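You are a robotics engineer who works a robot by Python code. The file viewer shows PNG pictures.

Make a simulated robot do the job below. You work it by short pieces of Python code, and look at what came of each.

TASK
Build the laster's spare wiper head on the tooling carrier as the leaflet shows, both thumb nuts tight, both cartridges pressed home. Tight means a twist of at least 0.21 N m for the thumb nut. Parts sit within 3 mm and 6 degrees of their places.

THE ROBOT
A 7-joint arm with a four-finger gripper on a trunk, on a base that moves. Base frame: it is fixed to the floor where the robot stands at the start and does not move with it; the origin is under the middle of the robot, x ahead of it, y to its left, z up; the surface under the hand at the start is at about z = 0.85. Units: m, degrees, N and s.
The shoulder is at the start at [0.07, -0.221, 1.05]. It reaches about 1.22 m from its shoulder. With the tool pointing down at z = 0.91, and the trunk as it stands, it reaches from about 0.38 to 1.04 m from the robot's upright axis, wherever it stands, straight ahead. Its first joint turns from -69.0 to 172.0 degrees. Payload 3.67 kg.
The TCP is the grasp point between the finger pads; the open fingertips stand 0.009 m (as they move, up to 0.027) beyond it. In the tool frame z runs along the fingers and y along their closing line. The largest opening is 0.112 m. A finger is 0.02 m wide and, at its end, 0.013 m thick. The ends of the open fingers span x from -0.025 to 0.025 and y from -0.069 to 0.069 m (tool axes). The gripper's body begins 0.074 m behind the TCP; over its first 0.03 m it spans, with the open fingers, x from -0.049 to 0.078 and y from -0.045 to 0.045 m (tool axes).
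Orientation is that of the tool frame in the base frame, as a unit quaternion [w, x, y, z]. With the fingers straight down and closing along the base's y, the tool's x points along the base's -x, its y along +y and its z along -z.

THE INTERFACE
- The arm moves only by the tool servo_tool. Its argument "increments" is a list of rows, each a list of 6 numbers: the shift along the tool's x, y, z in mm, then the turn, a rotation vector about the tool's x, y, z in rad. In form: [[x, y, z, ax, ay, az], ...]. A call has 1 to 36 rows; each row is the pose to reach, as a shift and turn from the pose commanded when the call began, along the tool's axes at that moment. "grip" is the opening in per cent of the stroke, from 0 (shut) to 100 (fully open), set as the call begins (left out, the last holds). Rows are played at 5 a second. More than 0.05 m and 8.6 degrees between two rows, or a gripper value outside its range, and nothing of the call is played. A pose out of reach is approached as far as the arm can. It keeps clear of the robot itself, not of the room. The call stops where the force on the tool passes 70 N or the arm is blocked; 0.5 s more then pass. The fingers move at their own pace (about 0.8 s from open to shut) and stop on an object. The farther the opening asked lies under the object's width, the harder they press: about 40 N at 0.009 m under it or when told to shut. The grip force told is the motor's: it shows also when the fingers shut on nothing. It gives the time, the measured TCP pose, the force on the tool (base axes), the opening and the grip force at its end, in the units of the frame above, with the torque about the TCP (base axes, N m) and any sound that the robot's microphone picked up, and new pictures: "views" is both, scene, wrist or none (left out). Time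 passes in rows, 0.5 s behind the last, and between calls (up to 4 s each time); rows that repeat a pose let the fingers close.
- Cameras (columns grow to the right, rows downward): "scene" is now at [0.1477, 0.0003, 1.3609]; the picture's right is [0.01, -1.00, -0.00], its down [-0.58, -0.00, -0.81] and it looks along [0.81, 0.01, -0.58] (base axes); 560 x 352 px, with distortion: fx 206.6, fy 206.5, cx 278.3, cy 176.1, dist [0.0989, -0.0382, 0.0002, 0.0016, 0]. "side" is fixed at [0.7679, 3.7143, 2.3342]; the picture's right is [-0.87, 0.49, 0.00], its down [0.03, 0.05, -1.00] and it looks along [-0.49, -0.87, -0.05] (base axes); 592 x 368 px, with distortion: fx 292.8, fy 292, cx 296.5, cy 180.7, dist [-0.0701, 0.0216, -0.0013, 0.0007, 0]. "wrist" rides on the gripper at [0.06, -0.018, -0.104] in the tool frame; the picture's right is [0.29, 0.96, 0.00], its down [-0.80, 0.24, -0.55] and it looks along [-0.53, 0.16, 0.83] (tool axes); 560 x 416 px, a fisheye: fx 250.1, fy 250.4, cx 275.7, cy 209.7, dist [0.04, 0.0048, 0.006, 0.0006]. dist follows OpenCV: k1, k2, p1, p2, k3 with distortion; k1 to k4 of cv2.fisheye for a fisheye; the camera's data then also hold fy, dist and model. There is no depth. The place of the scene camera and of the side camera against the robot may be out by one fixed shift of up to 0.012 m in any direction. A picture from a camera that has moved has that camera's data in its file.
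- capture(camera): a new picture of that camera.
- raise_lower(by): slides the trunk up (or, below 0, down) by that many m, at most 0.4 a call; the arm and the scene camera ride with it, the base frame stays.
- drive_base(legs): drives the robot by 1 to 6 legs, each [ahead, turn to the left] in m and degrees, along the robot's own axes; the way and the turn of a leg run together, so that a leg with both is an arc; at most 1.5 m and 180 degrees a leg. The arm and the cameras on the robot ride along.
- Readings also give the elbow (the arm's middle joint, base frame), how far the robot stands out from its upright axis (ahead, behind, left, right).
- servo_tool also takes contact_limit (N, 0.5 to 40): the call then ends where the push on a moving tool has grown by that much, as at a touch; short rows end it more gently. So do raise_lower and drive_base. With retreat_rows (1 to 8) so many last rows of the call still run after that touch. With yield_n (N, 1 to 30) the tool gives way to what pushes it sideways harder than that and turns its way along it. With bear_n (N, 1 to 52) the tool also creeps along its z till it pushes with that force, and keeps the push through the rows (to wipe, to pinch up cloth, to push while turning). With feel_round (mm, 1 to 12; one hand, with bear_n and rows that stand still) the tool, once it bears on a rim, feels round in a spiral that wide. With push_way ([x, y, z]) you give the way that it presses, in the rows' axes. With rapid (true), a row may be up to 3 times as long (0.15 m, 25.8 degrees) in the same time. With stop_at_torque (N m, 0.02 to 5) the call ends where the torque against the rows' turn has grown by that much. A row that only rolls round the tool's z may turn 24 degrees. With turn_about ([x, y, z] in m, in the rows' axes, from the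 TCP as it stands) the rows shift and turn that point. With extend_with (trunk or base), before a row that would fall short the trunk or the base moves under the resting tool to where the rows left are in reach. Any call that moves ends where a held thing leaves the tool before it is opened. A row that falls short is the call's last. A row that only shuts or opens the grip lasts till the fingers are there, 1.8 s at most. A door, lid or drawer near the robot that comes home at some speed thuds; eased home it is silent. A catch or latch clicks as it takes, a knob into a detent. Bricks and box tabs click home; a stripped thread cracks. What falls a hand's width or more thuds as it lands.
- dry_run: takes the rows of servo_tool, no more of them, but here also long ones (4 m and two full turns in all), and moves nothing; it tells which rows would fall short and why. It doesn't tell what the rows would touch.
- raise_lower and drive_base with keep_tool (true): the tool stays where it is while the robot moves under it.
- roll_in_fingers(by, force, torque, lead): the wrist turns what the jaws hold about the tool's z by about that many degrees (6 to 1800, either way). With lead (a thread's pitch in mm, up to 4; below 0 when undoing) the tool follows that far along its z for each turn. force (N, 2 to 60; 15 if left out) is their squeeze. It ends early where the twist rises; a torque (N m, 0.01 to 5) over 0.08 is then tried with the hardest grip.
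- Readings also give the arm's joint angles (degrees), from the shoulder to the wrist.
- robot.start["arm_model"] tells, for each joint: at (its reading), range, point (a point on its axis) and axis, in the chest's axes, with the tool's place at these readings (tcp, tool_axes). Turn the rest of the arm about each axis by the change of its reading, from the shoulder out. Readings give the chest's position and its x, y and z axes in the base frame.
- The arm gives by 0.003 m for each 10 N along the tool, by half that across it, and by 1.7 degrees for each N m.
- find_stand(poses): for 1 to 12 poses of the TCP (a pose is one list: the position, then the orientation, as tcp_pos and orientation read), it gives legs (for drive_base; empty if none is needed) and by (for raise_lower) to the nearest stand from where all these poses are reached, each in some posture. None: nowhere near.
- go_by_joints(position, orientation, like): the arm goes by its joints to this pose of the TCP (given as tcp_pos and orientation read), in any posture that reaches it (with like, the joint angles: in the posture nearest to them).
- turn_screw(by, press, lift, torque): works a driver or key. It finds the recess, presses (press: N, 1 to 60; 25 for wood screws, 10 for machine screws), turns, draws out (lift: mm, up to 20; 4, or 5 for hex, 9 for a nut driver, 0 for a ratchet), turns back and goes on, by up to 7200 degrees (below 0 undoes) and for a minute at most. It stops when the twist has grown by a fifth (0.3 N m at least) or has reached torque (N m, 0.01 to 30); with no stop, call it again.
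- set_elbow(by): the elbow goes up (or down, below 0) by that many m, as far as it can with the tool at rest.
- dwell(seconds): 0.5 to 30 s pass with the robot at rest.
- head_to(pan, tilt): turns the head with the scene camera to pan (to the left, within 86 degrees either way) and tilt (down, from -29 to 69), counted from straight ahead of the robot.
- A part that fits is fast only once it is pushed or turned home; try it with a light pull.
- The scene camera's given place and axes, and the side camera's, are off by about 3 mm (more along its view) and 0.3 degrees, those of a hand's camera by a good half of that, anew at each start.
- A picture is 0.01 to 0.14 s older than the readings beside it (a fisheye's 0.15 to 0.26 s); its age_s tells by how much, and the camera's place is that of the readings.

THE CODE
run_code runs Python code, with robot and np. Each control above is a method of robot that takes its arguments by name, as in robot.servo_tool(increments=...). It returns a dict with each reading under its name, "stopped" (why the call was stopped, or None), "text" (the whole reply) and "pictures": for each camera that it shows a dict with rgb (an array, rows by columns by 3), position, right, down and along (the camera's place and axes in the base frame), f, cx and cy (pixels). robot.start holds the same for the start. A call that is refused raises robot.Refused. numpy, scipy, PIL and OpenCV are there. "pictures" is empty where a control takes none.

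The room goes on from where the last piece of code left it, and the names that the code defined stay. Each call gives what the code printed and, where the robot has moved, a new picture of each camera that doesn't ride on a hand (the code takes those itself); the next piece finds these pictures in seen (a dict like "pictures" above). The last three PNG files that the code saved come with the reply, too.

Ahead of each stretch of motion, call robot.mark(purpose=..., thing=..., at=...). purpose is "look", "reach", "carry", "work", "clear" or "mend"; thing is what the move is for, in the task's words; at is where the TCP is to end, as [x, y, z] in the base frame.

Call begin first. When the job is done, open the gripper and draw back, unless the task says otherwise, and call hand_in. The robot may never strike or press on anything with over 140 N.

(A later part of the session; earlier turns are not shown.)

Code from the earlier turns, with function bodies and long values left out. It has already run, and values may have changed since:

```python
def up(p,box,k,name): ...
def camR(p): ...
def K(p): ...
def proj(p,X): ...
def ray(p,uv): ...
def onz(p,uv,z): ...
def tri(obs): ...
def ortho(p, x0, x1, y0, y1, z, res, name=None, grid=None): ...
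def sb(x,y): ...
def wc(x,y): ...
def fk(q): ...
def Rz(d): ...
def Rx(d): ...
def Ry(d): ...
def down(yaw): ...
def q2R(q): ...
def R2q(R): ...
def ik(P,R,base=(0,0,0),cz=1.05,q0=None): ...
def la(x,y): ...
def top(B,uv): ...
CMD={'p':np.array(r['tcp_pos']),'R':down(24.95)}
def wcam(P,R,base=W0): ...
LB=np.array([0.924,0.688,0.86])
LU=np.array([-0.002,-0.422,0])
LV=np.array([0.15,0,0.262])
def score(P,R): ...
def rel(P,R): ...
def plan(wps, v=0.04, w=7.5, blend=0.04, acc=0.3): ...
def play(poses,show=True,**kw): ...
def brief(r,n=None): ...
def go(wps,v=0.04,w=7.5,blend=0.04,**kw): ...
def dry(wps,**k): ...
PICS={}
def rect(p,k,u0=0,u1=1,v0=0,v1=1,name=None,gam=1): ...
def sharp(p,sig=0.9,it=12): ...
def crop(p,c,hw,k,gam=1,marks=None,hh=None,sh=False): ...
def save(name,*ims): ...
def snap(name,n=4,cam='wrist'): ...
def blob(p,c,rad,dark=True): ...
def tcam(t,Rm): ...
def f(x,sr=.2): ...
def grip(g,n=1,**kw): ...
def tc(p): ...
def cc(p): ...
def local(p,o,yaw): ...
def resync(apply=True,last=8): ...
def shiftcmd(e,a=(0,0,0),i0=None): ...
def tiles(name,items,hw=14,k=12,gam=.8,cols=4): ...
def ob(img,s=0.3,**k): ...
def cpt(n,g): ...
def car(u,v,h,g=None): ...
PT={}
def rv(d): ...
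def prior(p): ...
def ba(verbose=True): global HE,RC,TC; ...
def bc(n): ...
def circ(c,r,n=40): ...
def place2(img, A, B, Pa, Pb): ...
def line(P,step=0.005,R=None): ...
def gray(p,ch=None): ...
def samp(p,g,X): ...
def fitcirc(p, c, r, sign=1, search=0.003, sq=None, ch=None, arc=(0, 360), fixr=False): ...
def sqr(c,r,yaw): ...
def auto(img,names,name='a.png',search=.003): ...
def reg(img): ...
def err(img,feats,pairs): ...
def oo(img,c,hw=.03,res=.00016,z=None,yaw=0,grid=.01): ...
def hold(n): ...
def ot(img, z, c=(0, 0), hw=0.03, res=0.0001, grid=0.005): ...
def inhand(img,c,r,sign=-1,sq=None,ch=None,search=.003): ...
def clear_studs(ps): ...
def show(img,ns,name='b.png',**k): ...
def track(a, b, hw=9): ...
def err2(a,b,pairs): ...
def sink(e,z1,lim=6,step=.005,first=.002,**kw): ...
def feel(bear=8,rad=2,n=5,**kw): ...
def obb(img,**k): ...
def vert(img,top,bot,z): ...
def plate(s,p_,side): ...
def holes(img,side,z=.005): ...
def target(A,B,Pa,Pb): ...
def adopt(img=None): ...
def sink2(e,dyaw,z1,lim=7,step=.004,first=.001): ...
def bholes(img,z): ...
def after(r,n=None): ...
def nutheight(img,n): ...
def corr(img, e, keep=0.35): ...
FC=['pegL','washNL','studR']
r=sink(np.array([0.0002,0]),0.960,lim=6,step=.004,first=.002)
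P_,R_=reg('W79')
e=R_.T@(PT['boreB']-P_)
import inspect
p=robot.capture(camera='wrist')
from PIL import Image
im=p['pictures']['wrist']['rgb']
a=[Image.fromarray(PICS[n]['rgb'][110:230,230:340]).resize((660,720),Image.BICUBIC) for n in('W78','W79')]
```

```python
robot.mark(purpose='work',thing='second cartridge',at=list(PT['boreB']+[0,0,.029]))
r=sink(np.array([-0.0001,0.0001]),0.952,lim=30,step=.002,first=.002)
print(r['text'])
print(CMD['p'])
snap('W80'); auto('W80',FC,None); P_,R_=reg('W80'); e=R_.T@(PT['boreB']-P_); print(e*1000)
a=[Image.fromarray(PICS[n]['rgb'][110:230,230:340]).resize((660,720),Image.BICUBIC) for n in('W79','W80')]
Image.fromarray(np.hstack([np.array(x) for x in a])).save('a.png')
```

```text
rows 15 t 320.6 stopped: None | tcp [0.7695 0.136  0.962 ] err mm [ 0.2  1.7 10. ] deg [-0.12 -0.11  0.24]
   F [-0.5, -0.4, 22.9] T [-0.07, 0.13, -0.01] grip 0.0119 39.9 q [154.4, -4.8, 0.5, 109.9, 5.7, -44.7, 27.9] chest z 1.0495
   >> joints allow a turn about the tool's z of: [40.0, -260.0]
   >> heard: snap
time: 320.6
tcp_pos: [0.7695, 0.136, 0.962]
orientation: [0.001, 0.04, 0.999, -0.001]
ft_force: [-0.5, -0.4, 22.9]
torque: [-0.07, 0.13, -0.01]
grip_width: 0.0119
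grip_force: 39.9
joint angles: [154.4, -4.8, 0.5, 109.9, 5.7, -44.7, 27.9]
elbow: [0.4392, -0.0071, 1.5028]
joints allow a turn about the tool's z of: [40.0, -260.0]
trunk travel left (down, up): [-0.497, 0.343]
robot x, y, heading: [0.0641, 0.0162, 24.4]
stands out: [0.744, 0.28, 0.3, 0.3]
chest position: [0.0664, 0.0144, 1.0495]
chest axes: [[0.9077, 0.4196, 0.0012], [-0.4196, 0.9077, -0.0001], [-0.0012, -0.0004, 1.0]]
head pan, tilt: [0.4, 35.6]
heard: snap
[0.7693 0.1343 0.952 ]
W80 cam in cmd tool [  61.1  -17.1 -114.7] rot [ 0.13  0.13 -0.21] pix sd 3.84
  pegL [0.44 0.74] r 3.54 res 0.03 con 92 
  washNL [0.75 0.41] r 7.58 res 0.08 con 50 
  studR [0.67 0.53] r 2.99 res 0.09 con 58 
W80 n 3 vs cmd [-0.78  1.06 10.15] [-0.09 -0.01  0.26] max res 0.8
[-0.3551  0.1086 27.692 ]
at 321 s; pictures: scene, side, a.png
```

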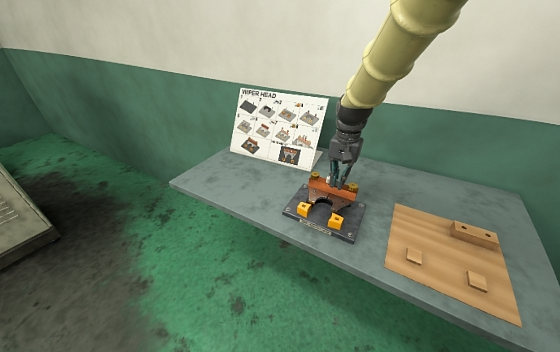

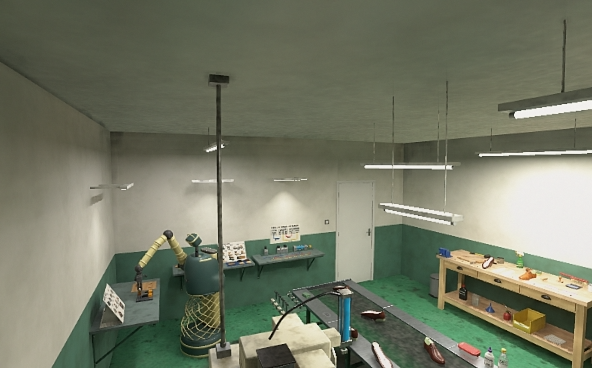

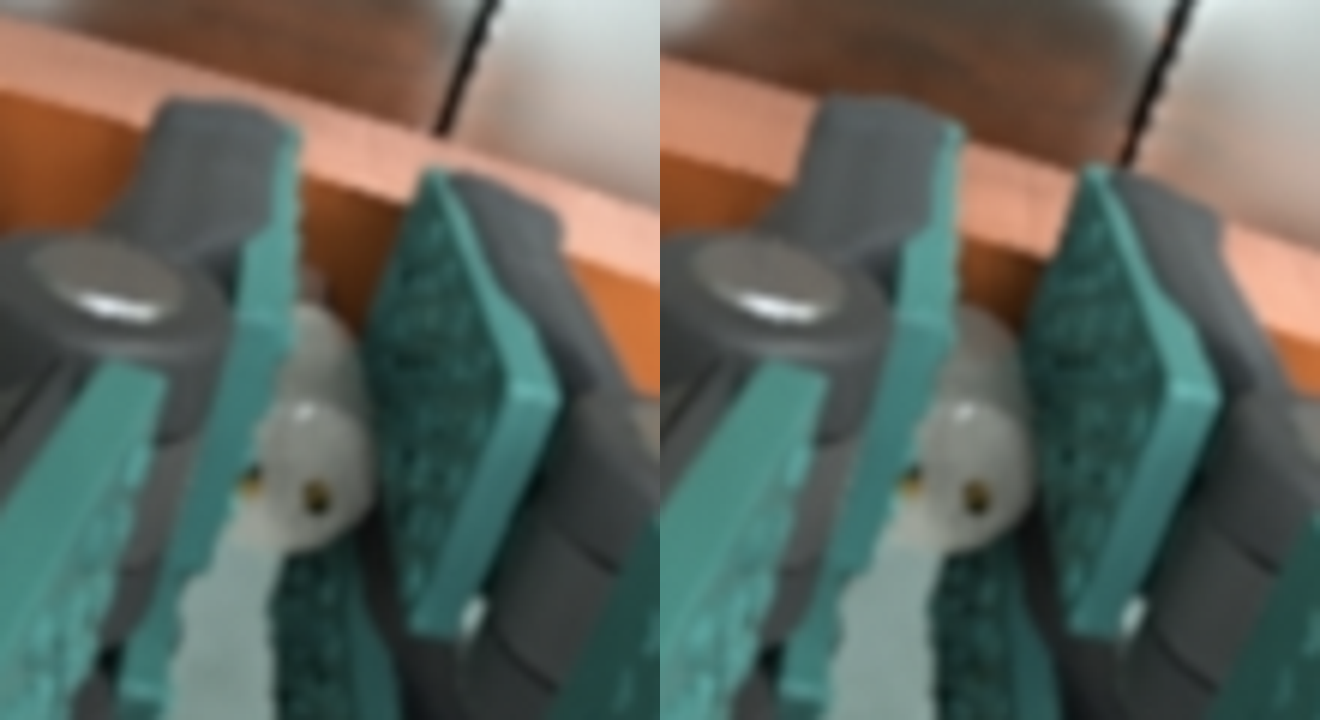

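```python
xy=CMD['p'][:2].copy(); r=play([(np.r_[xy,z],CMD['R']) for z in(0.956,0.960,0.963,0.9638,0.9638,0.9638)])
snap('W81'); auto('W81',FC,None); P_,R_=reg('W81'); e=R_.T@(PT['boreB']-P_); print(e*1000)
```

```text
rows 6 t 321.9 stopped: None | tcp [0.7696 0.136  0.962 ] err mm [ 0.3  1.7 -1.8] deg [-0.11  0.12  0.24]
   F [-0.2, 0.4, -5.1] T [0.02, 0.01, 0.01] grip 0.0119 40.0 q [154.6, -4.8, 0.6, 110.1, 5.7, -44.8, 27.9] chest z 1.0489
   >> mean force: [-0.76, 1.18, -4.66]
   >> joints allow a turn about the tool's z of: [40.0, -260.0]
W81 cam in cmd tool [  60.8  -17.1 -104.2] rot [ 0.09  0.23 -0.16] pix sd 2.09
  pegL [0.18 1.16] r 3.55 res 0.03 con 91 
  washNL [0.5  0.95] r 7.63 res 0.08 con 50 
  studR [0.81 0.44] r 3.0 res 0.11 con 58 
W81 n 3 vs cmd [-0.7   1.01 -1.6 ] [-0.08  0.13  0.24] max res 0.9
[-0.3451  0.1467 27.7343]
at 322 s; pictures: scene, side
```

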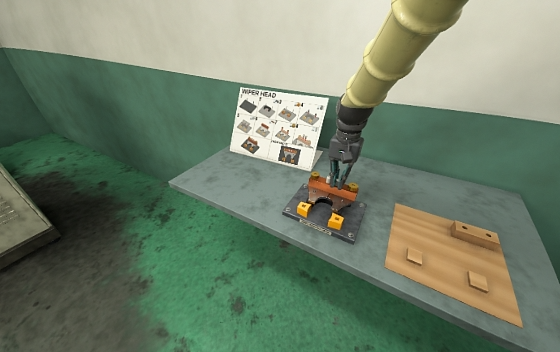

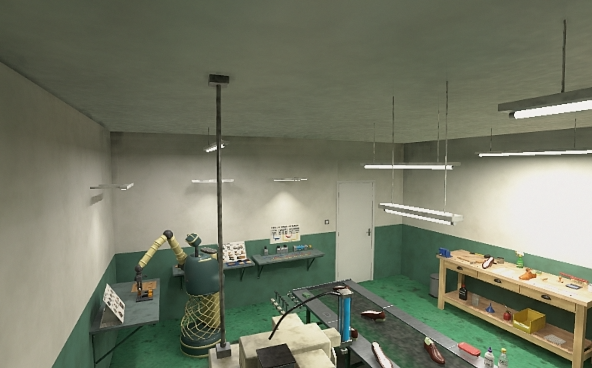

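```python
END=np.array([0.735,0.10,1.11])
robot.mark(purpose='clear',thing='second cartridge',at=list(END))
r=grip(16.5)
if r['grip_width']>0.016 and r['stopped'] is None:
    r=play([(np.r_[xy,z],CMD['R']) for z in(0.970,0.982,0.998,1.016)])
    snap('W82')
    Image.fromarray(PICS['W82']['rgb']).resize((1120,832),Image.LANCZOS).save('a.png')
```

```text
rows 1 t 322.9 stopped: None | tcp [0.77   0.1358 0.9621] err mm [ 0.7  1.5 -1.7] deg [0.   0.11 0.24]
   F [0.3, -0.7, 0.8] T [0.02, -0.04, 0.01] grip 0.0186 0.0 q [154.5, -4.8, 0.5, 110.0, 5.7, -44.8, 27.9] chest z 1.049
   >> mean force: [-0.28, 0.51, 0.23]
   >> joints allow a turn about the tool's z of: [40.0, -260.0]
rows 4 t 324.3 stopped: None | tcp [0.7701 0.1365 1.0174] err mm [0.8 2.2 1.4] deg [-0.11  0.12  0.24]
   F [1.0, -0.1, -0.5] T [0.02, -0.02, -0.01] grip 0.0186 0.1 q [158.3, -4.8, 0.4, 107.9, 5.5, -50.6, 28.1] chest z 1.049
   >> joints allow a turn about the tool's z of: [40.0, -250.0]
W82 cam in cmd tool [  59.1  -17.8 -105.3] rot [ 0.13  0.24 -0.18] pix sd 2.42
at 324 s; pictures: scene, side, a.png
```

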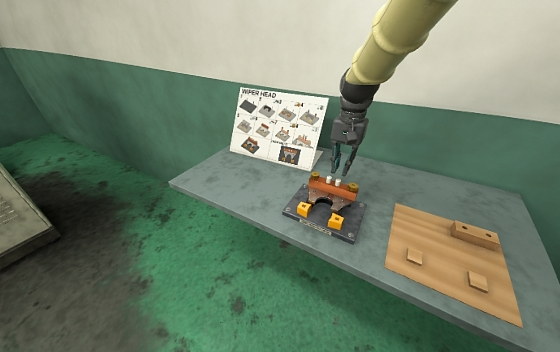

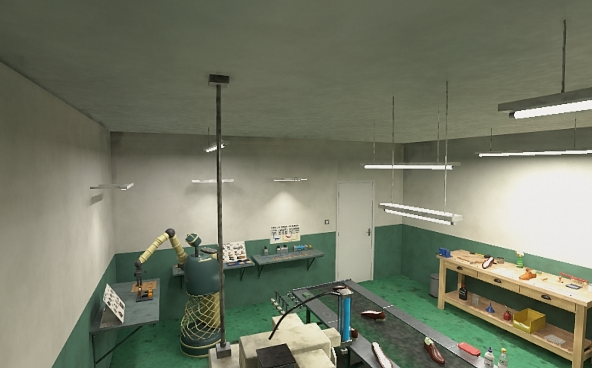

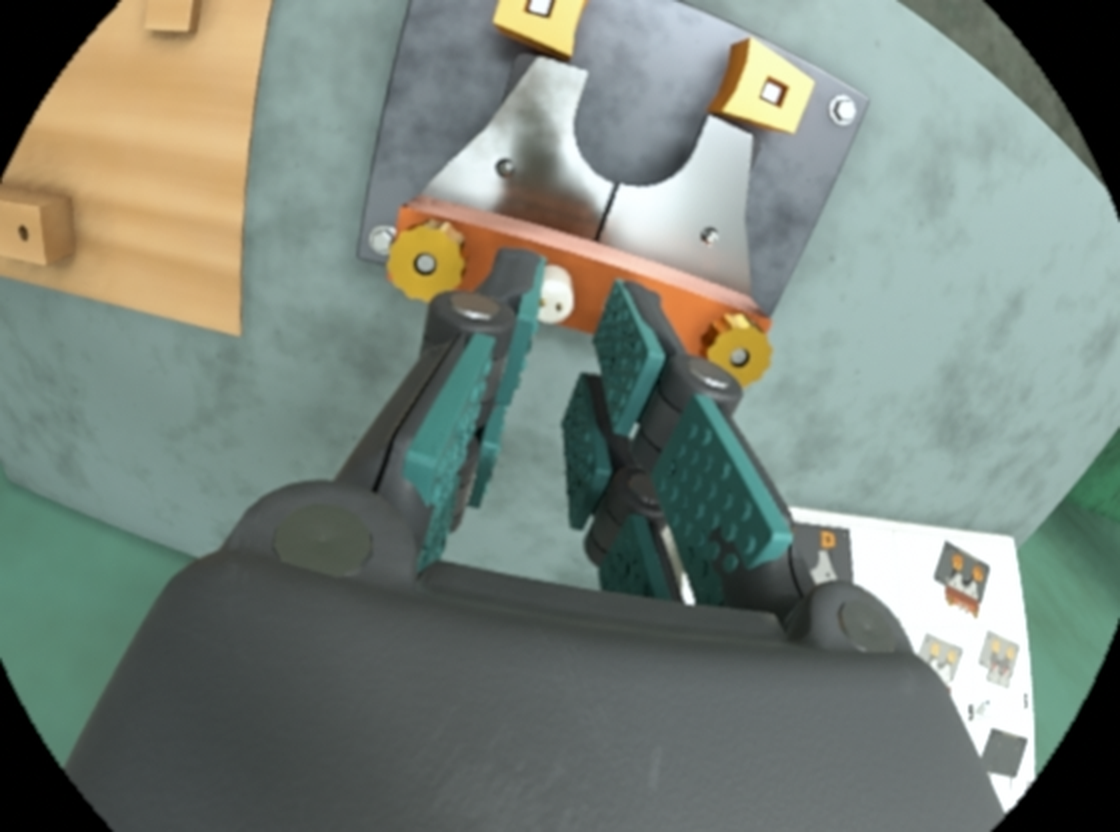

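```python
r=go([(END,CMD['R'])],v=0.03,grip=100)
snap('W83'); snap('S83',6,'scene')
Image.fromarray(PICS['W83']['rgb']).resize((1120,832),Image.LANCZOS).save('a.png')
Image.fromarray(PICS['S83']['rgb'][80:255,220:390]).resize((1020,1050),Image.LANCZOS).save('b.png')
```

```text
rows 7 t 326.0 stopped: None | tcp [0.7358 0.1016 1.1118] err mm [0.8 1.6 1.8] deg [0.12 0.11 0.24]
   F [0.0, 0.0, 0.1] T [-0.02, -0.02, 0.03] grip 0.1122 0.0 q [168.1, -3.9, -0.6, 109.2, 4.6, -59.1, 27.3] chest z 1.049
   >> joints allow a turn about the tool's z of: [40.0, -260.0]
W83 cam in cmd tool [  61.2  -16.1 -106.2] rot [ 0.08  0.19 -0.23] pix sd 1.4
at 326 s; pictures: scene, side, a.png, b.png
```

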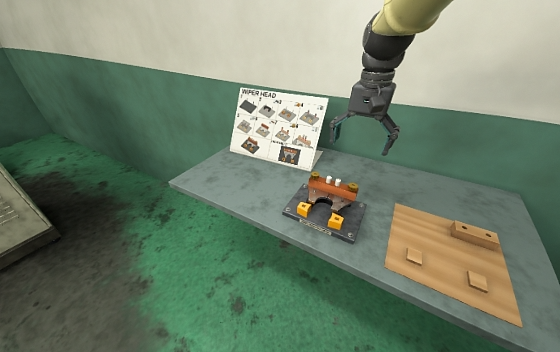

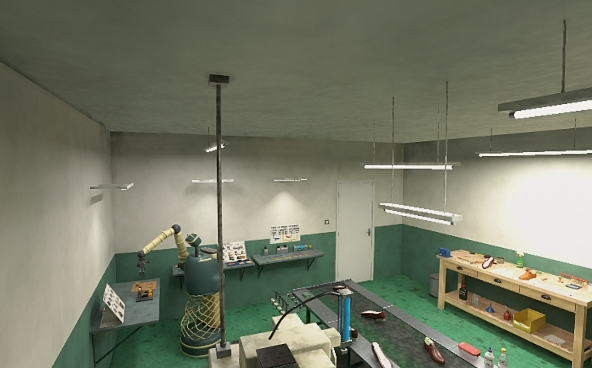

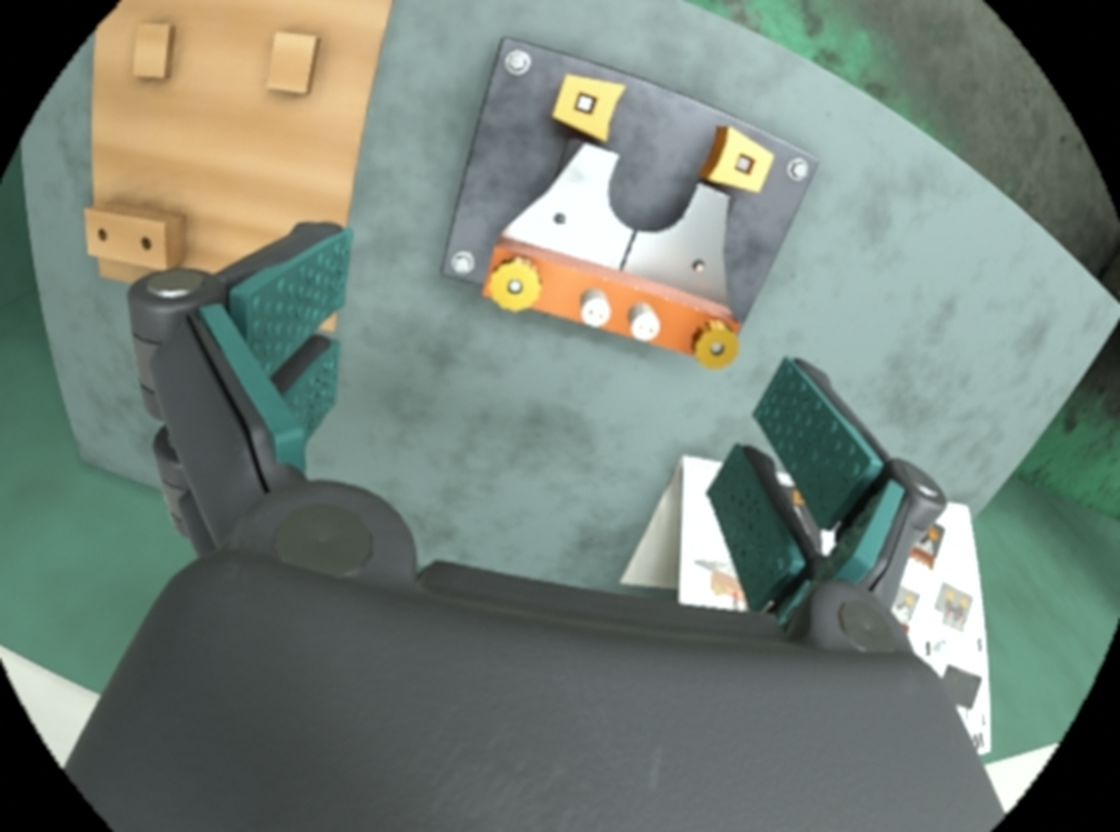

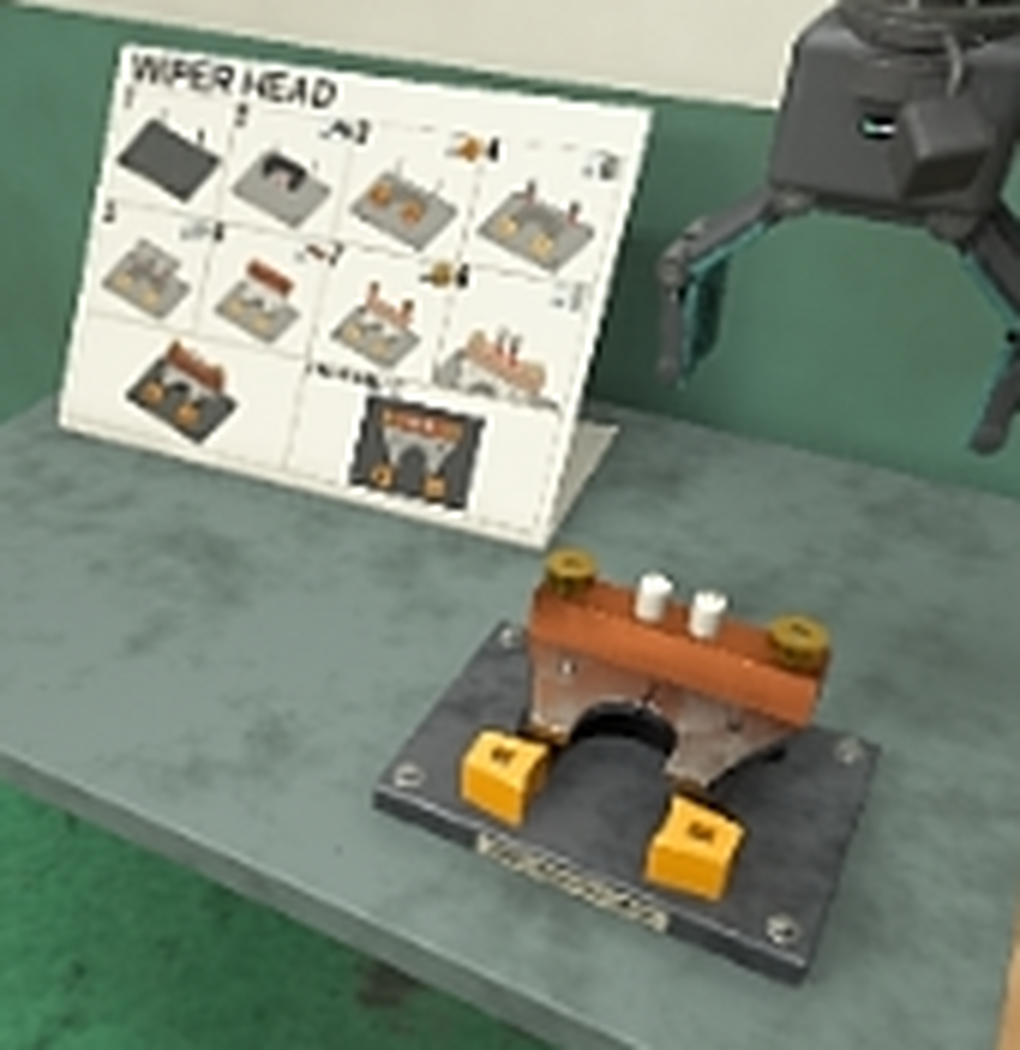

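```python
im=Image.fromarray(PICS['W83']['rgb'][5:200,210:420]).resize((1050,975),Image.LANCZOS).rotate(197,resample=Image.BICUBIC)
im.save('a.png')
print(list(PICS.keys()))
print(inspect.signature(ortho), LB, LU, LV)
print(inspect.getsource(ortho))
```

```text
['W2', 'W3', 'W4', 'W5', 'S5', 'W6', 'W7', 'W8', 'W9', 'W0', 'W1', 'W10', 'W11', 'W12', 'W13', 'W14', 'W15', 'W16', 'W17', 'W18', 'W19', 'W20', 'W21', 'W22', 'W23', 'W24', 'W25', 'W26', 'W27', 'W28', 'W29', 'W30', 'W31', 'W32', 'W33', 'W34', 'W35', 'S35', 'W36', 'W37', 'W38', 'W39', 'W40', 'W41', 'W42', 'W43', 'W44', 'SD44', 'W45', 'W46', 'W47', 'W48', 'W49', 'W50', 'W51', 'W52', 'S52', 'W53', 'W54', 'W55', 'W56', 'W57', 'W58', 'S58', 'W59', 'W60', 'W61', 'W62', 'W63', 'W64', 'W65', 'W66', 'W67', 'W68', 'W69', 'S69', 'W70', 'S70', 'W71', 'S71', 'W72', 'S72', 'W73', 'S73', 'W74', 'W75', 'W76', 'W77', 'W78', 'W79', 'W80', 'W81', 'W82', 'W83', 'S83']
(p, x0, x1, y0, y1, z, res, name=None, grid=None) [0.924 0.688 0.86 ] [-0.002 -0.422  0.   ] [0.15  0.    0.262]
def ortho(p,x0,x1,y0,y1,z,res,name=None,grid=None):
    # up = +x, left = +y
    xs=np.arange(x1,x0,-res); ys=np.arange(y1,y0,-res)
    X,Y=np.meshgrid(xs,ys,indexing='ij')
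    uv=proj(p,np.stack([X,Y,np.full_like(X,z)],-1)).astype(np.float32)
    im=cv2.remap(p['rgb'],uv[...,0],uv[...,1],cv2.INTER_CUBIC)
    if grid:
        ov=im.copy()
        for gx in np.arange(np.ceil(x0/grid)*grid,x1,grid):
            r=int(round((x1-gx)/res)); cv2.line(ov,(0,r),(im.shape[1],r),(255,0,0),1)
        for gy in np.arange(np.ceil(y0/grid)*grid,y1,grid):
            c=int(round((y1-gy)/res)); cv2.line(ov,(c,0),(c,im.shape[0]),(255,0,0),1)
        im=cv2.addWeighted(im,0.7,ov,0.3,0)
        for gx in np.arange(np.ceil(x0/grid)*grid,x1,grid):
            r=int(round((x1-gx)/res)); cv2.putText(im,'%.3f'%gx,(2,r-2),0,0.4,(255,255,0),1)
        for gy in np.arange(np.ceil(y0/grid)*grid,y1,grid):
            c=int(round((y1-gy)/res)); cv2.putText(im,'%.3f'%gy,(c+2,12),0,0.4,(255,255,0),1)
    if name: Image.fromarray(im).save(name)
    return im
at 326 s; pictures: a.png
```

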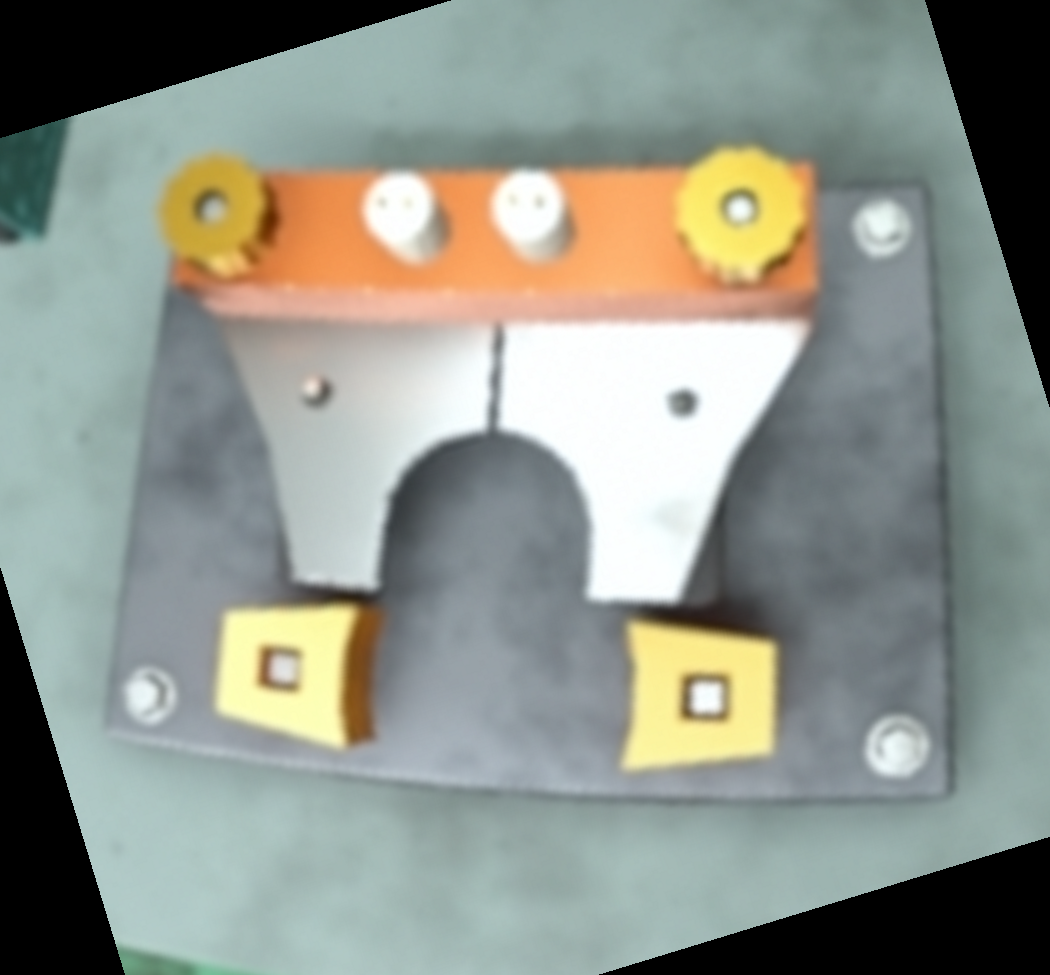

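Request:
hand_in()

```text
Handed in.
```

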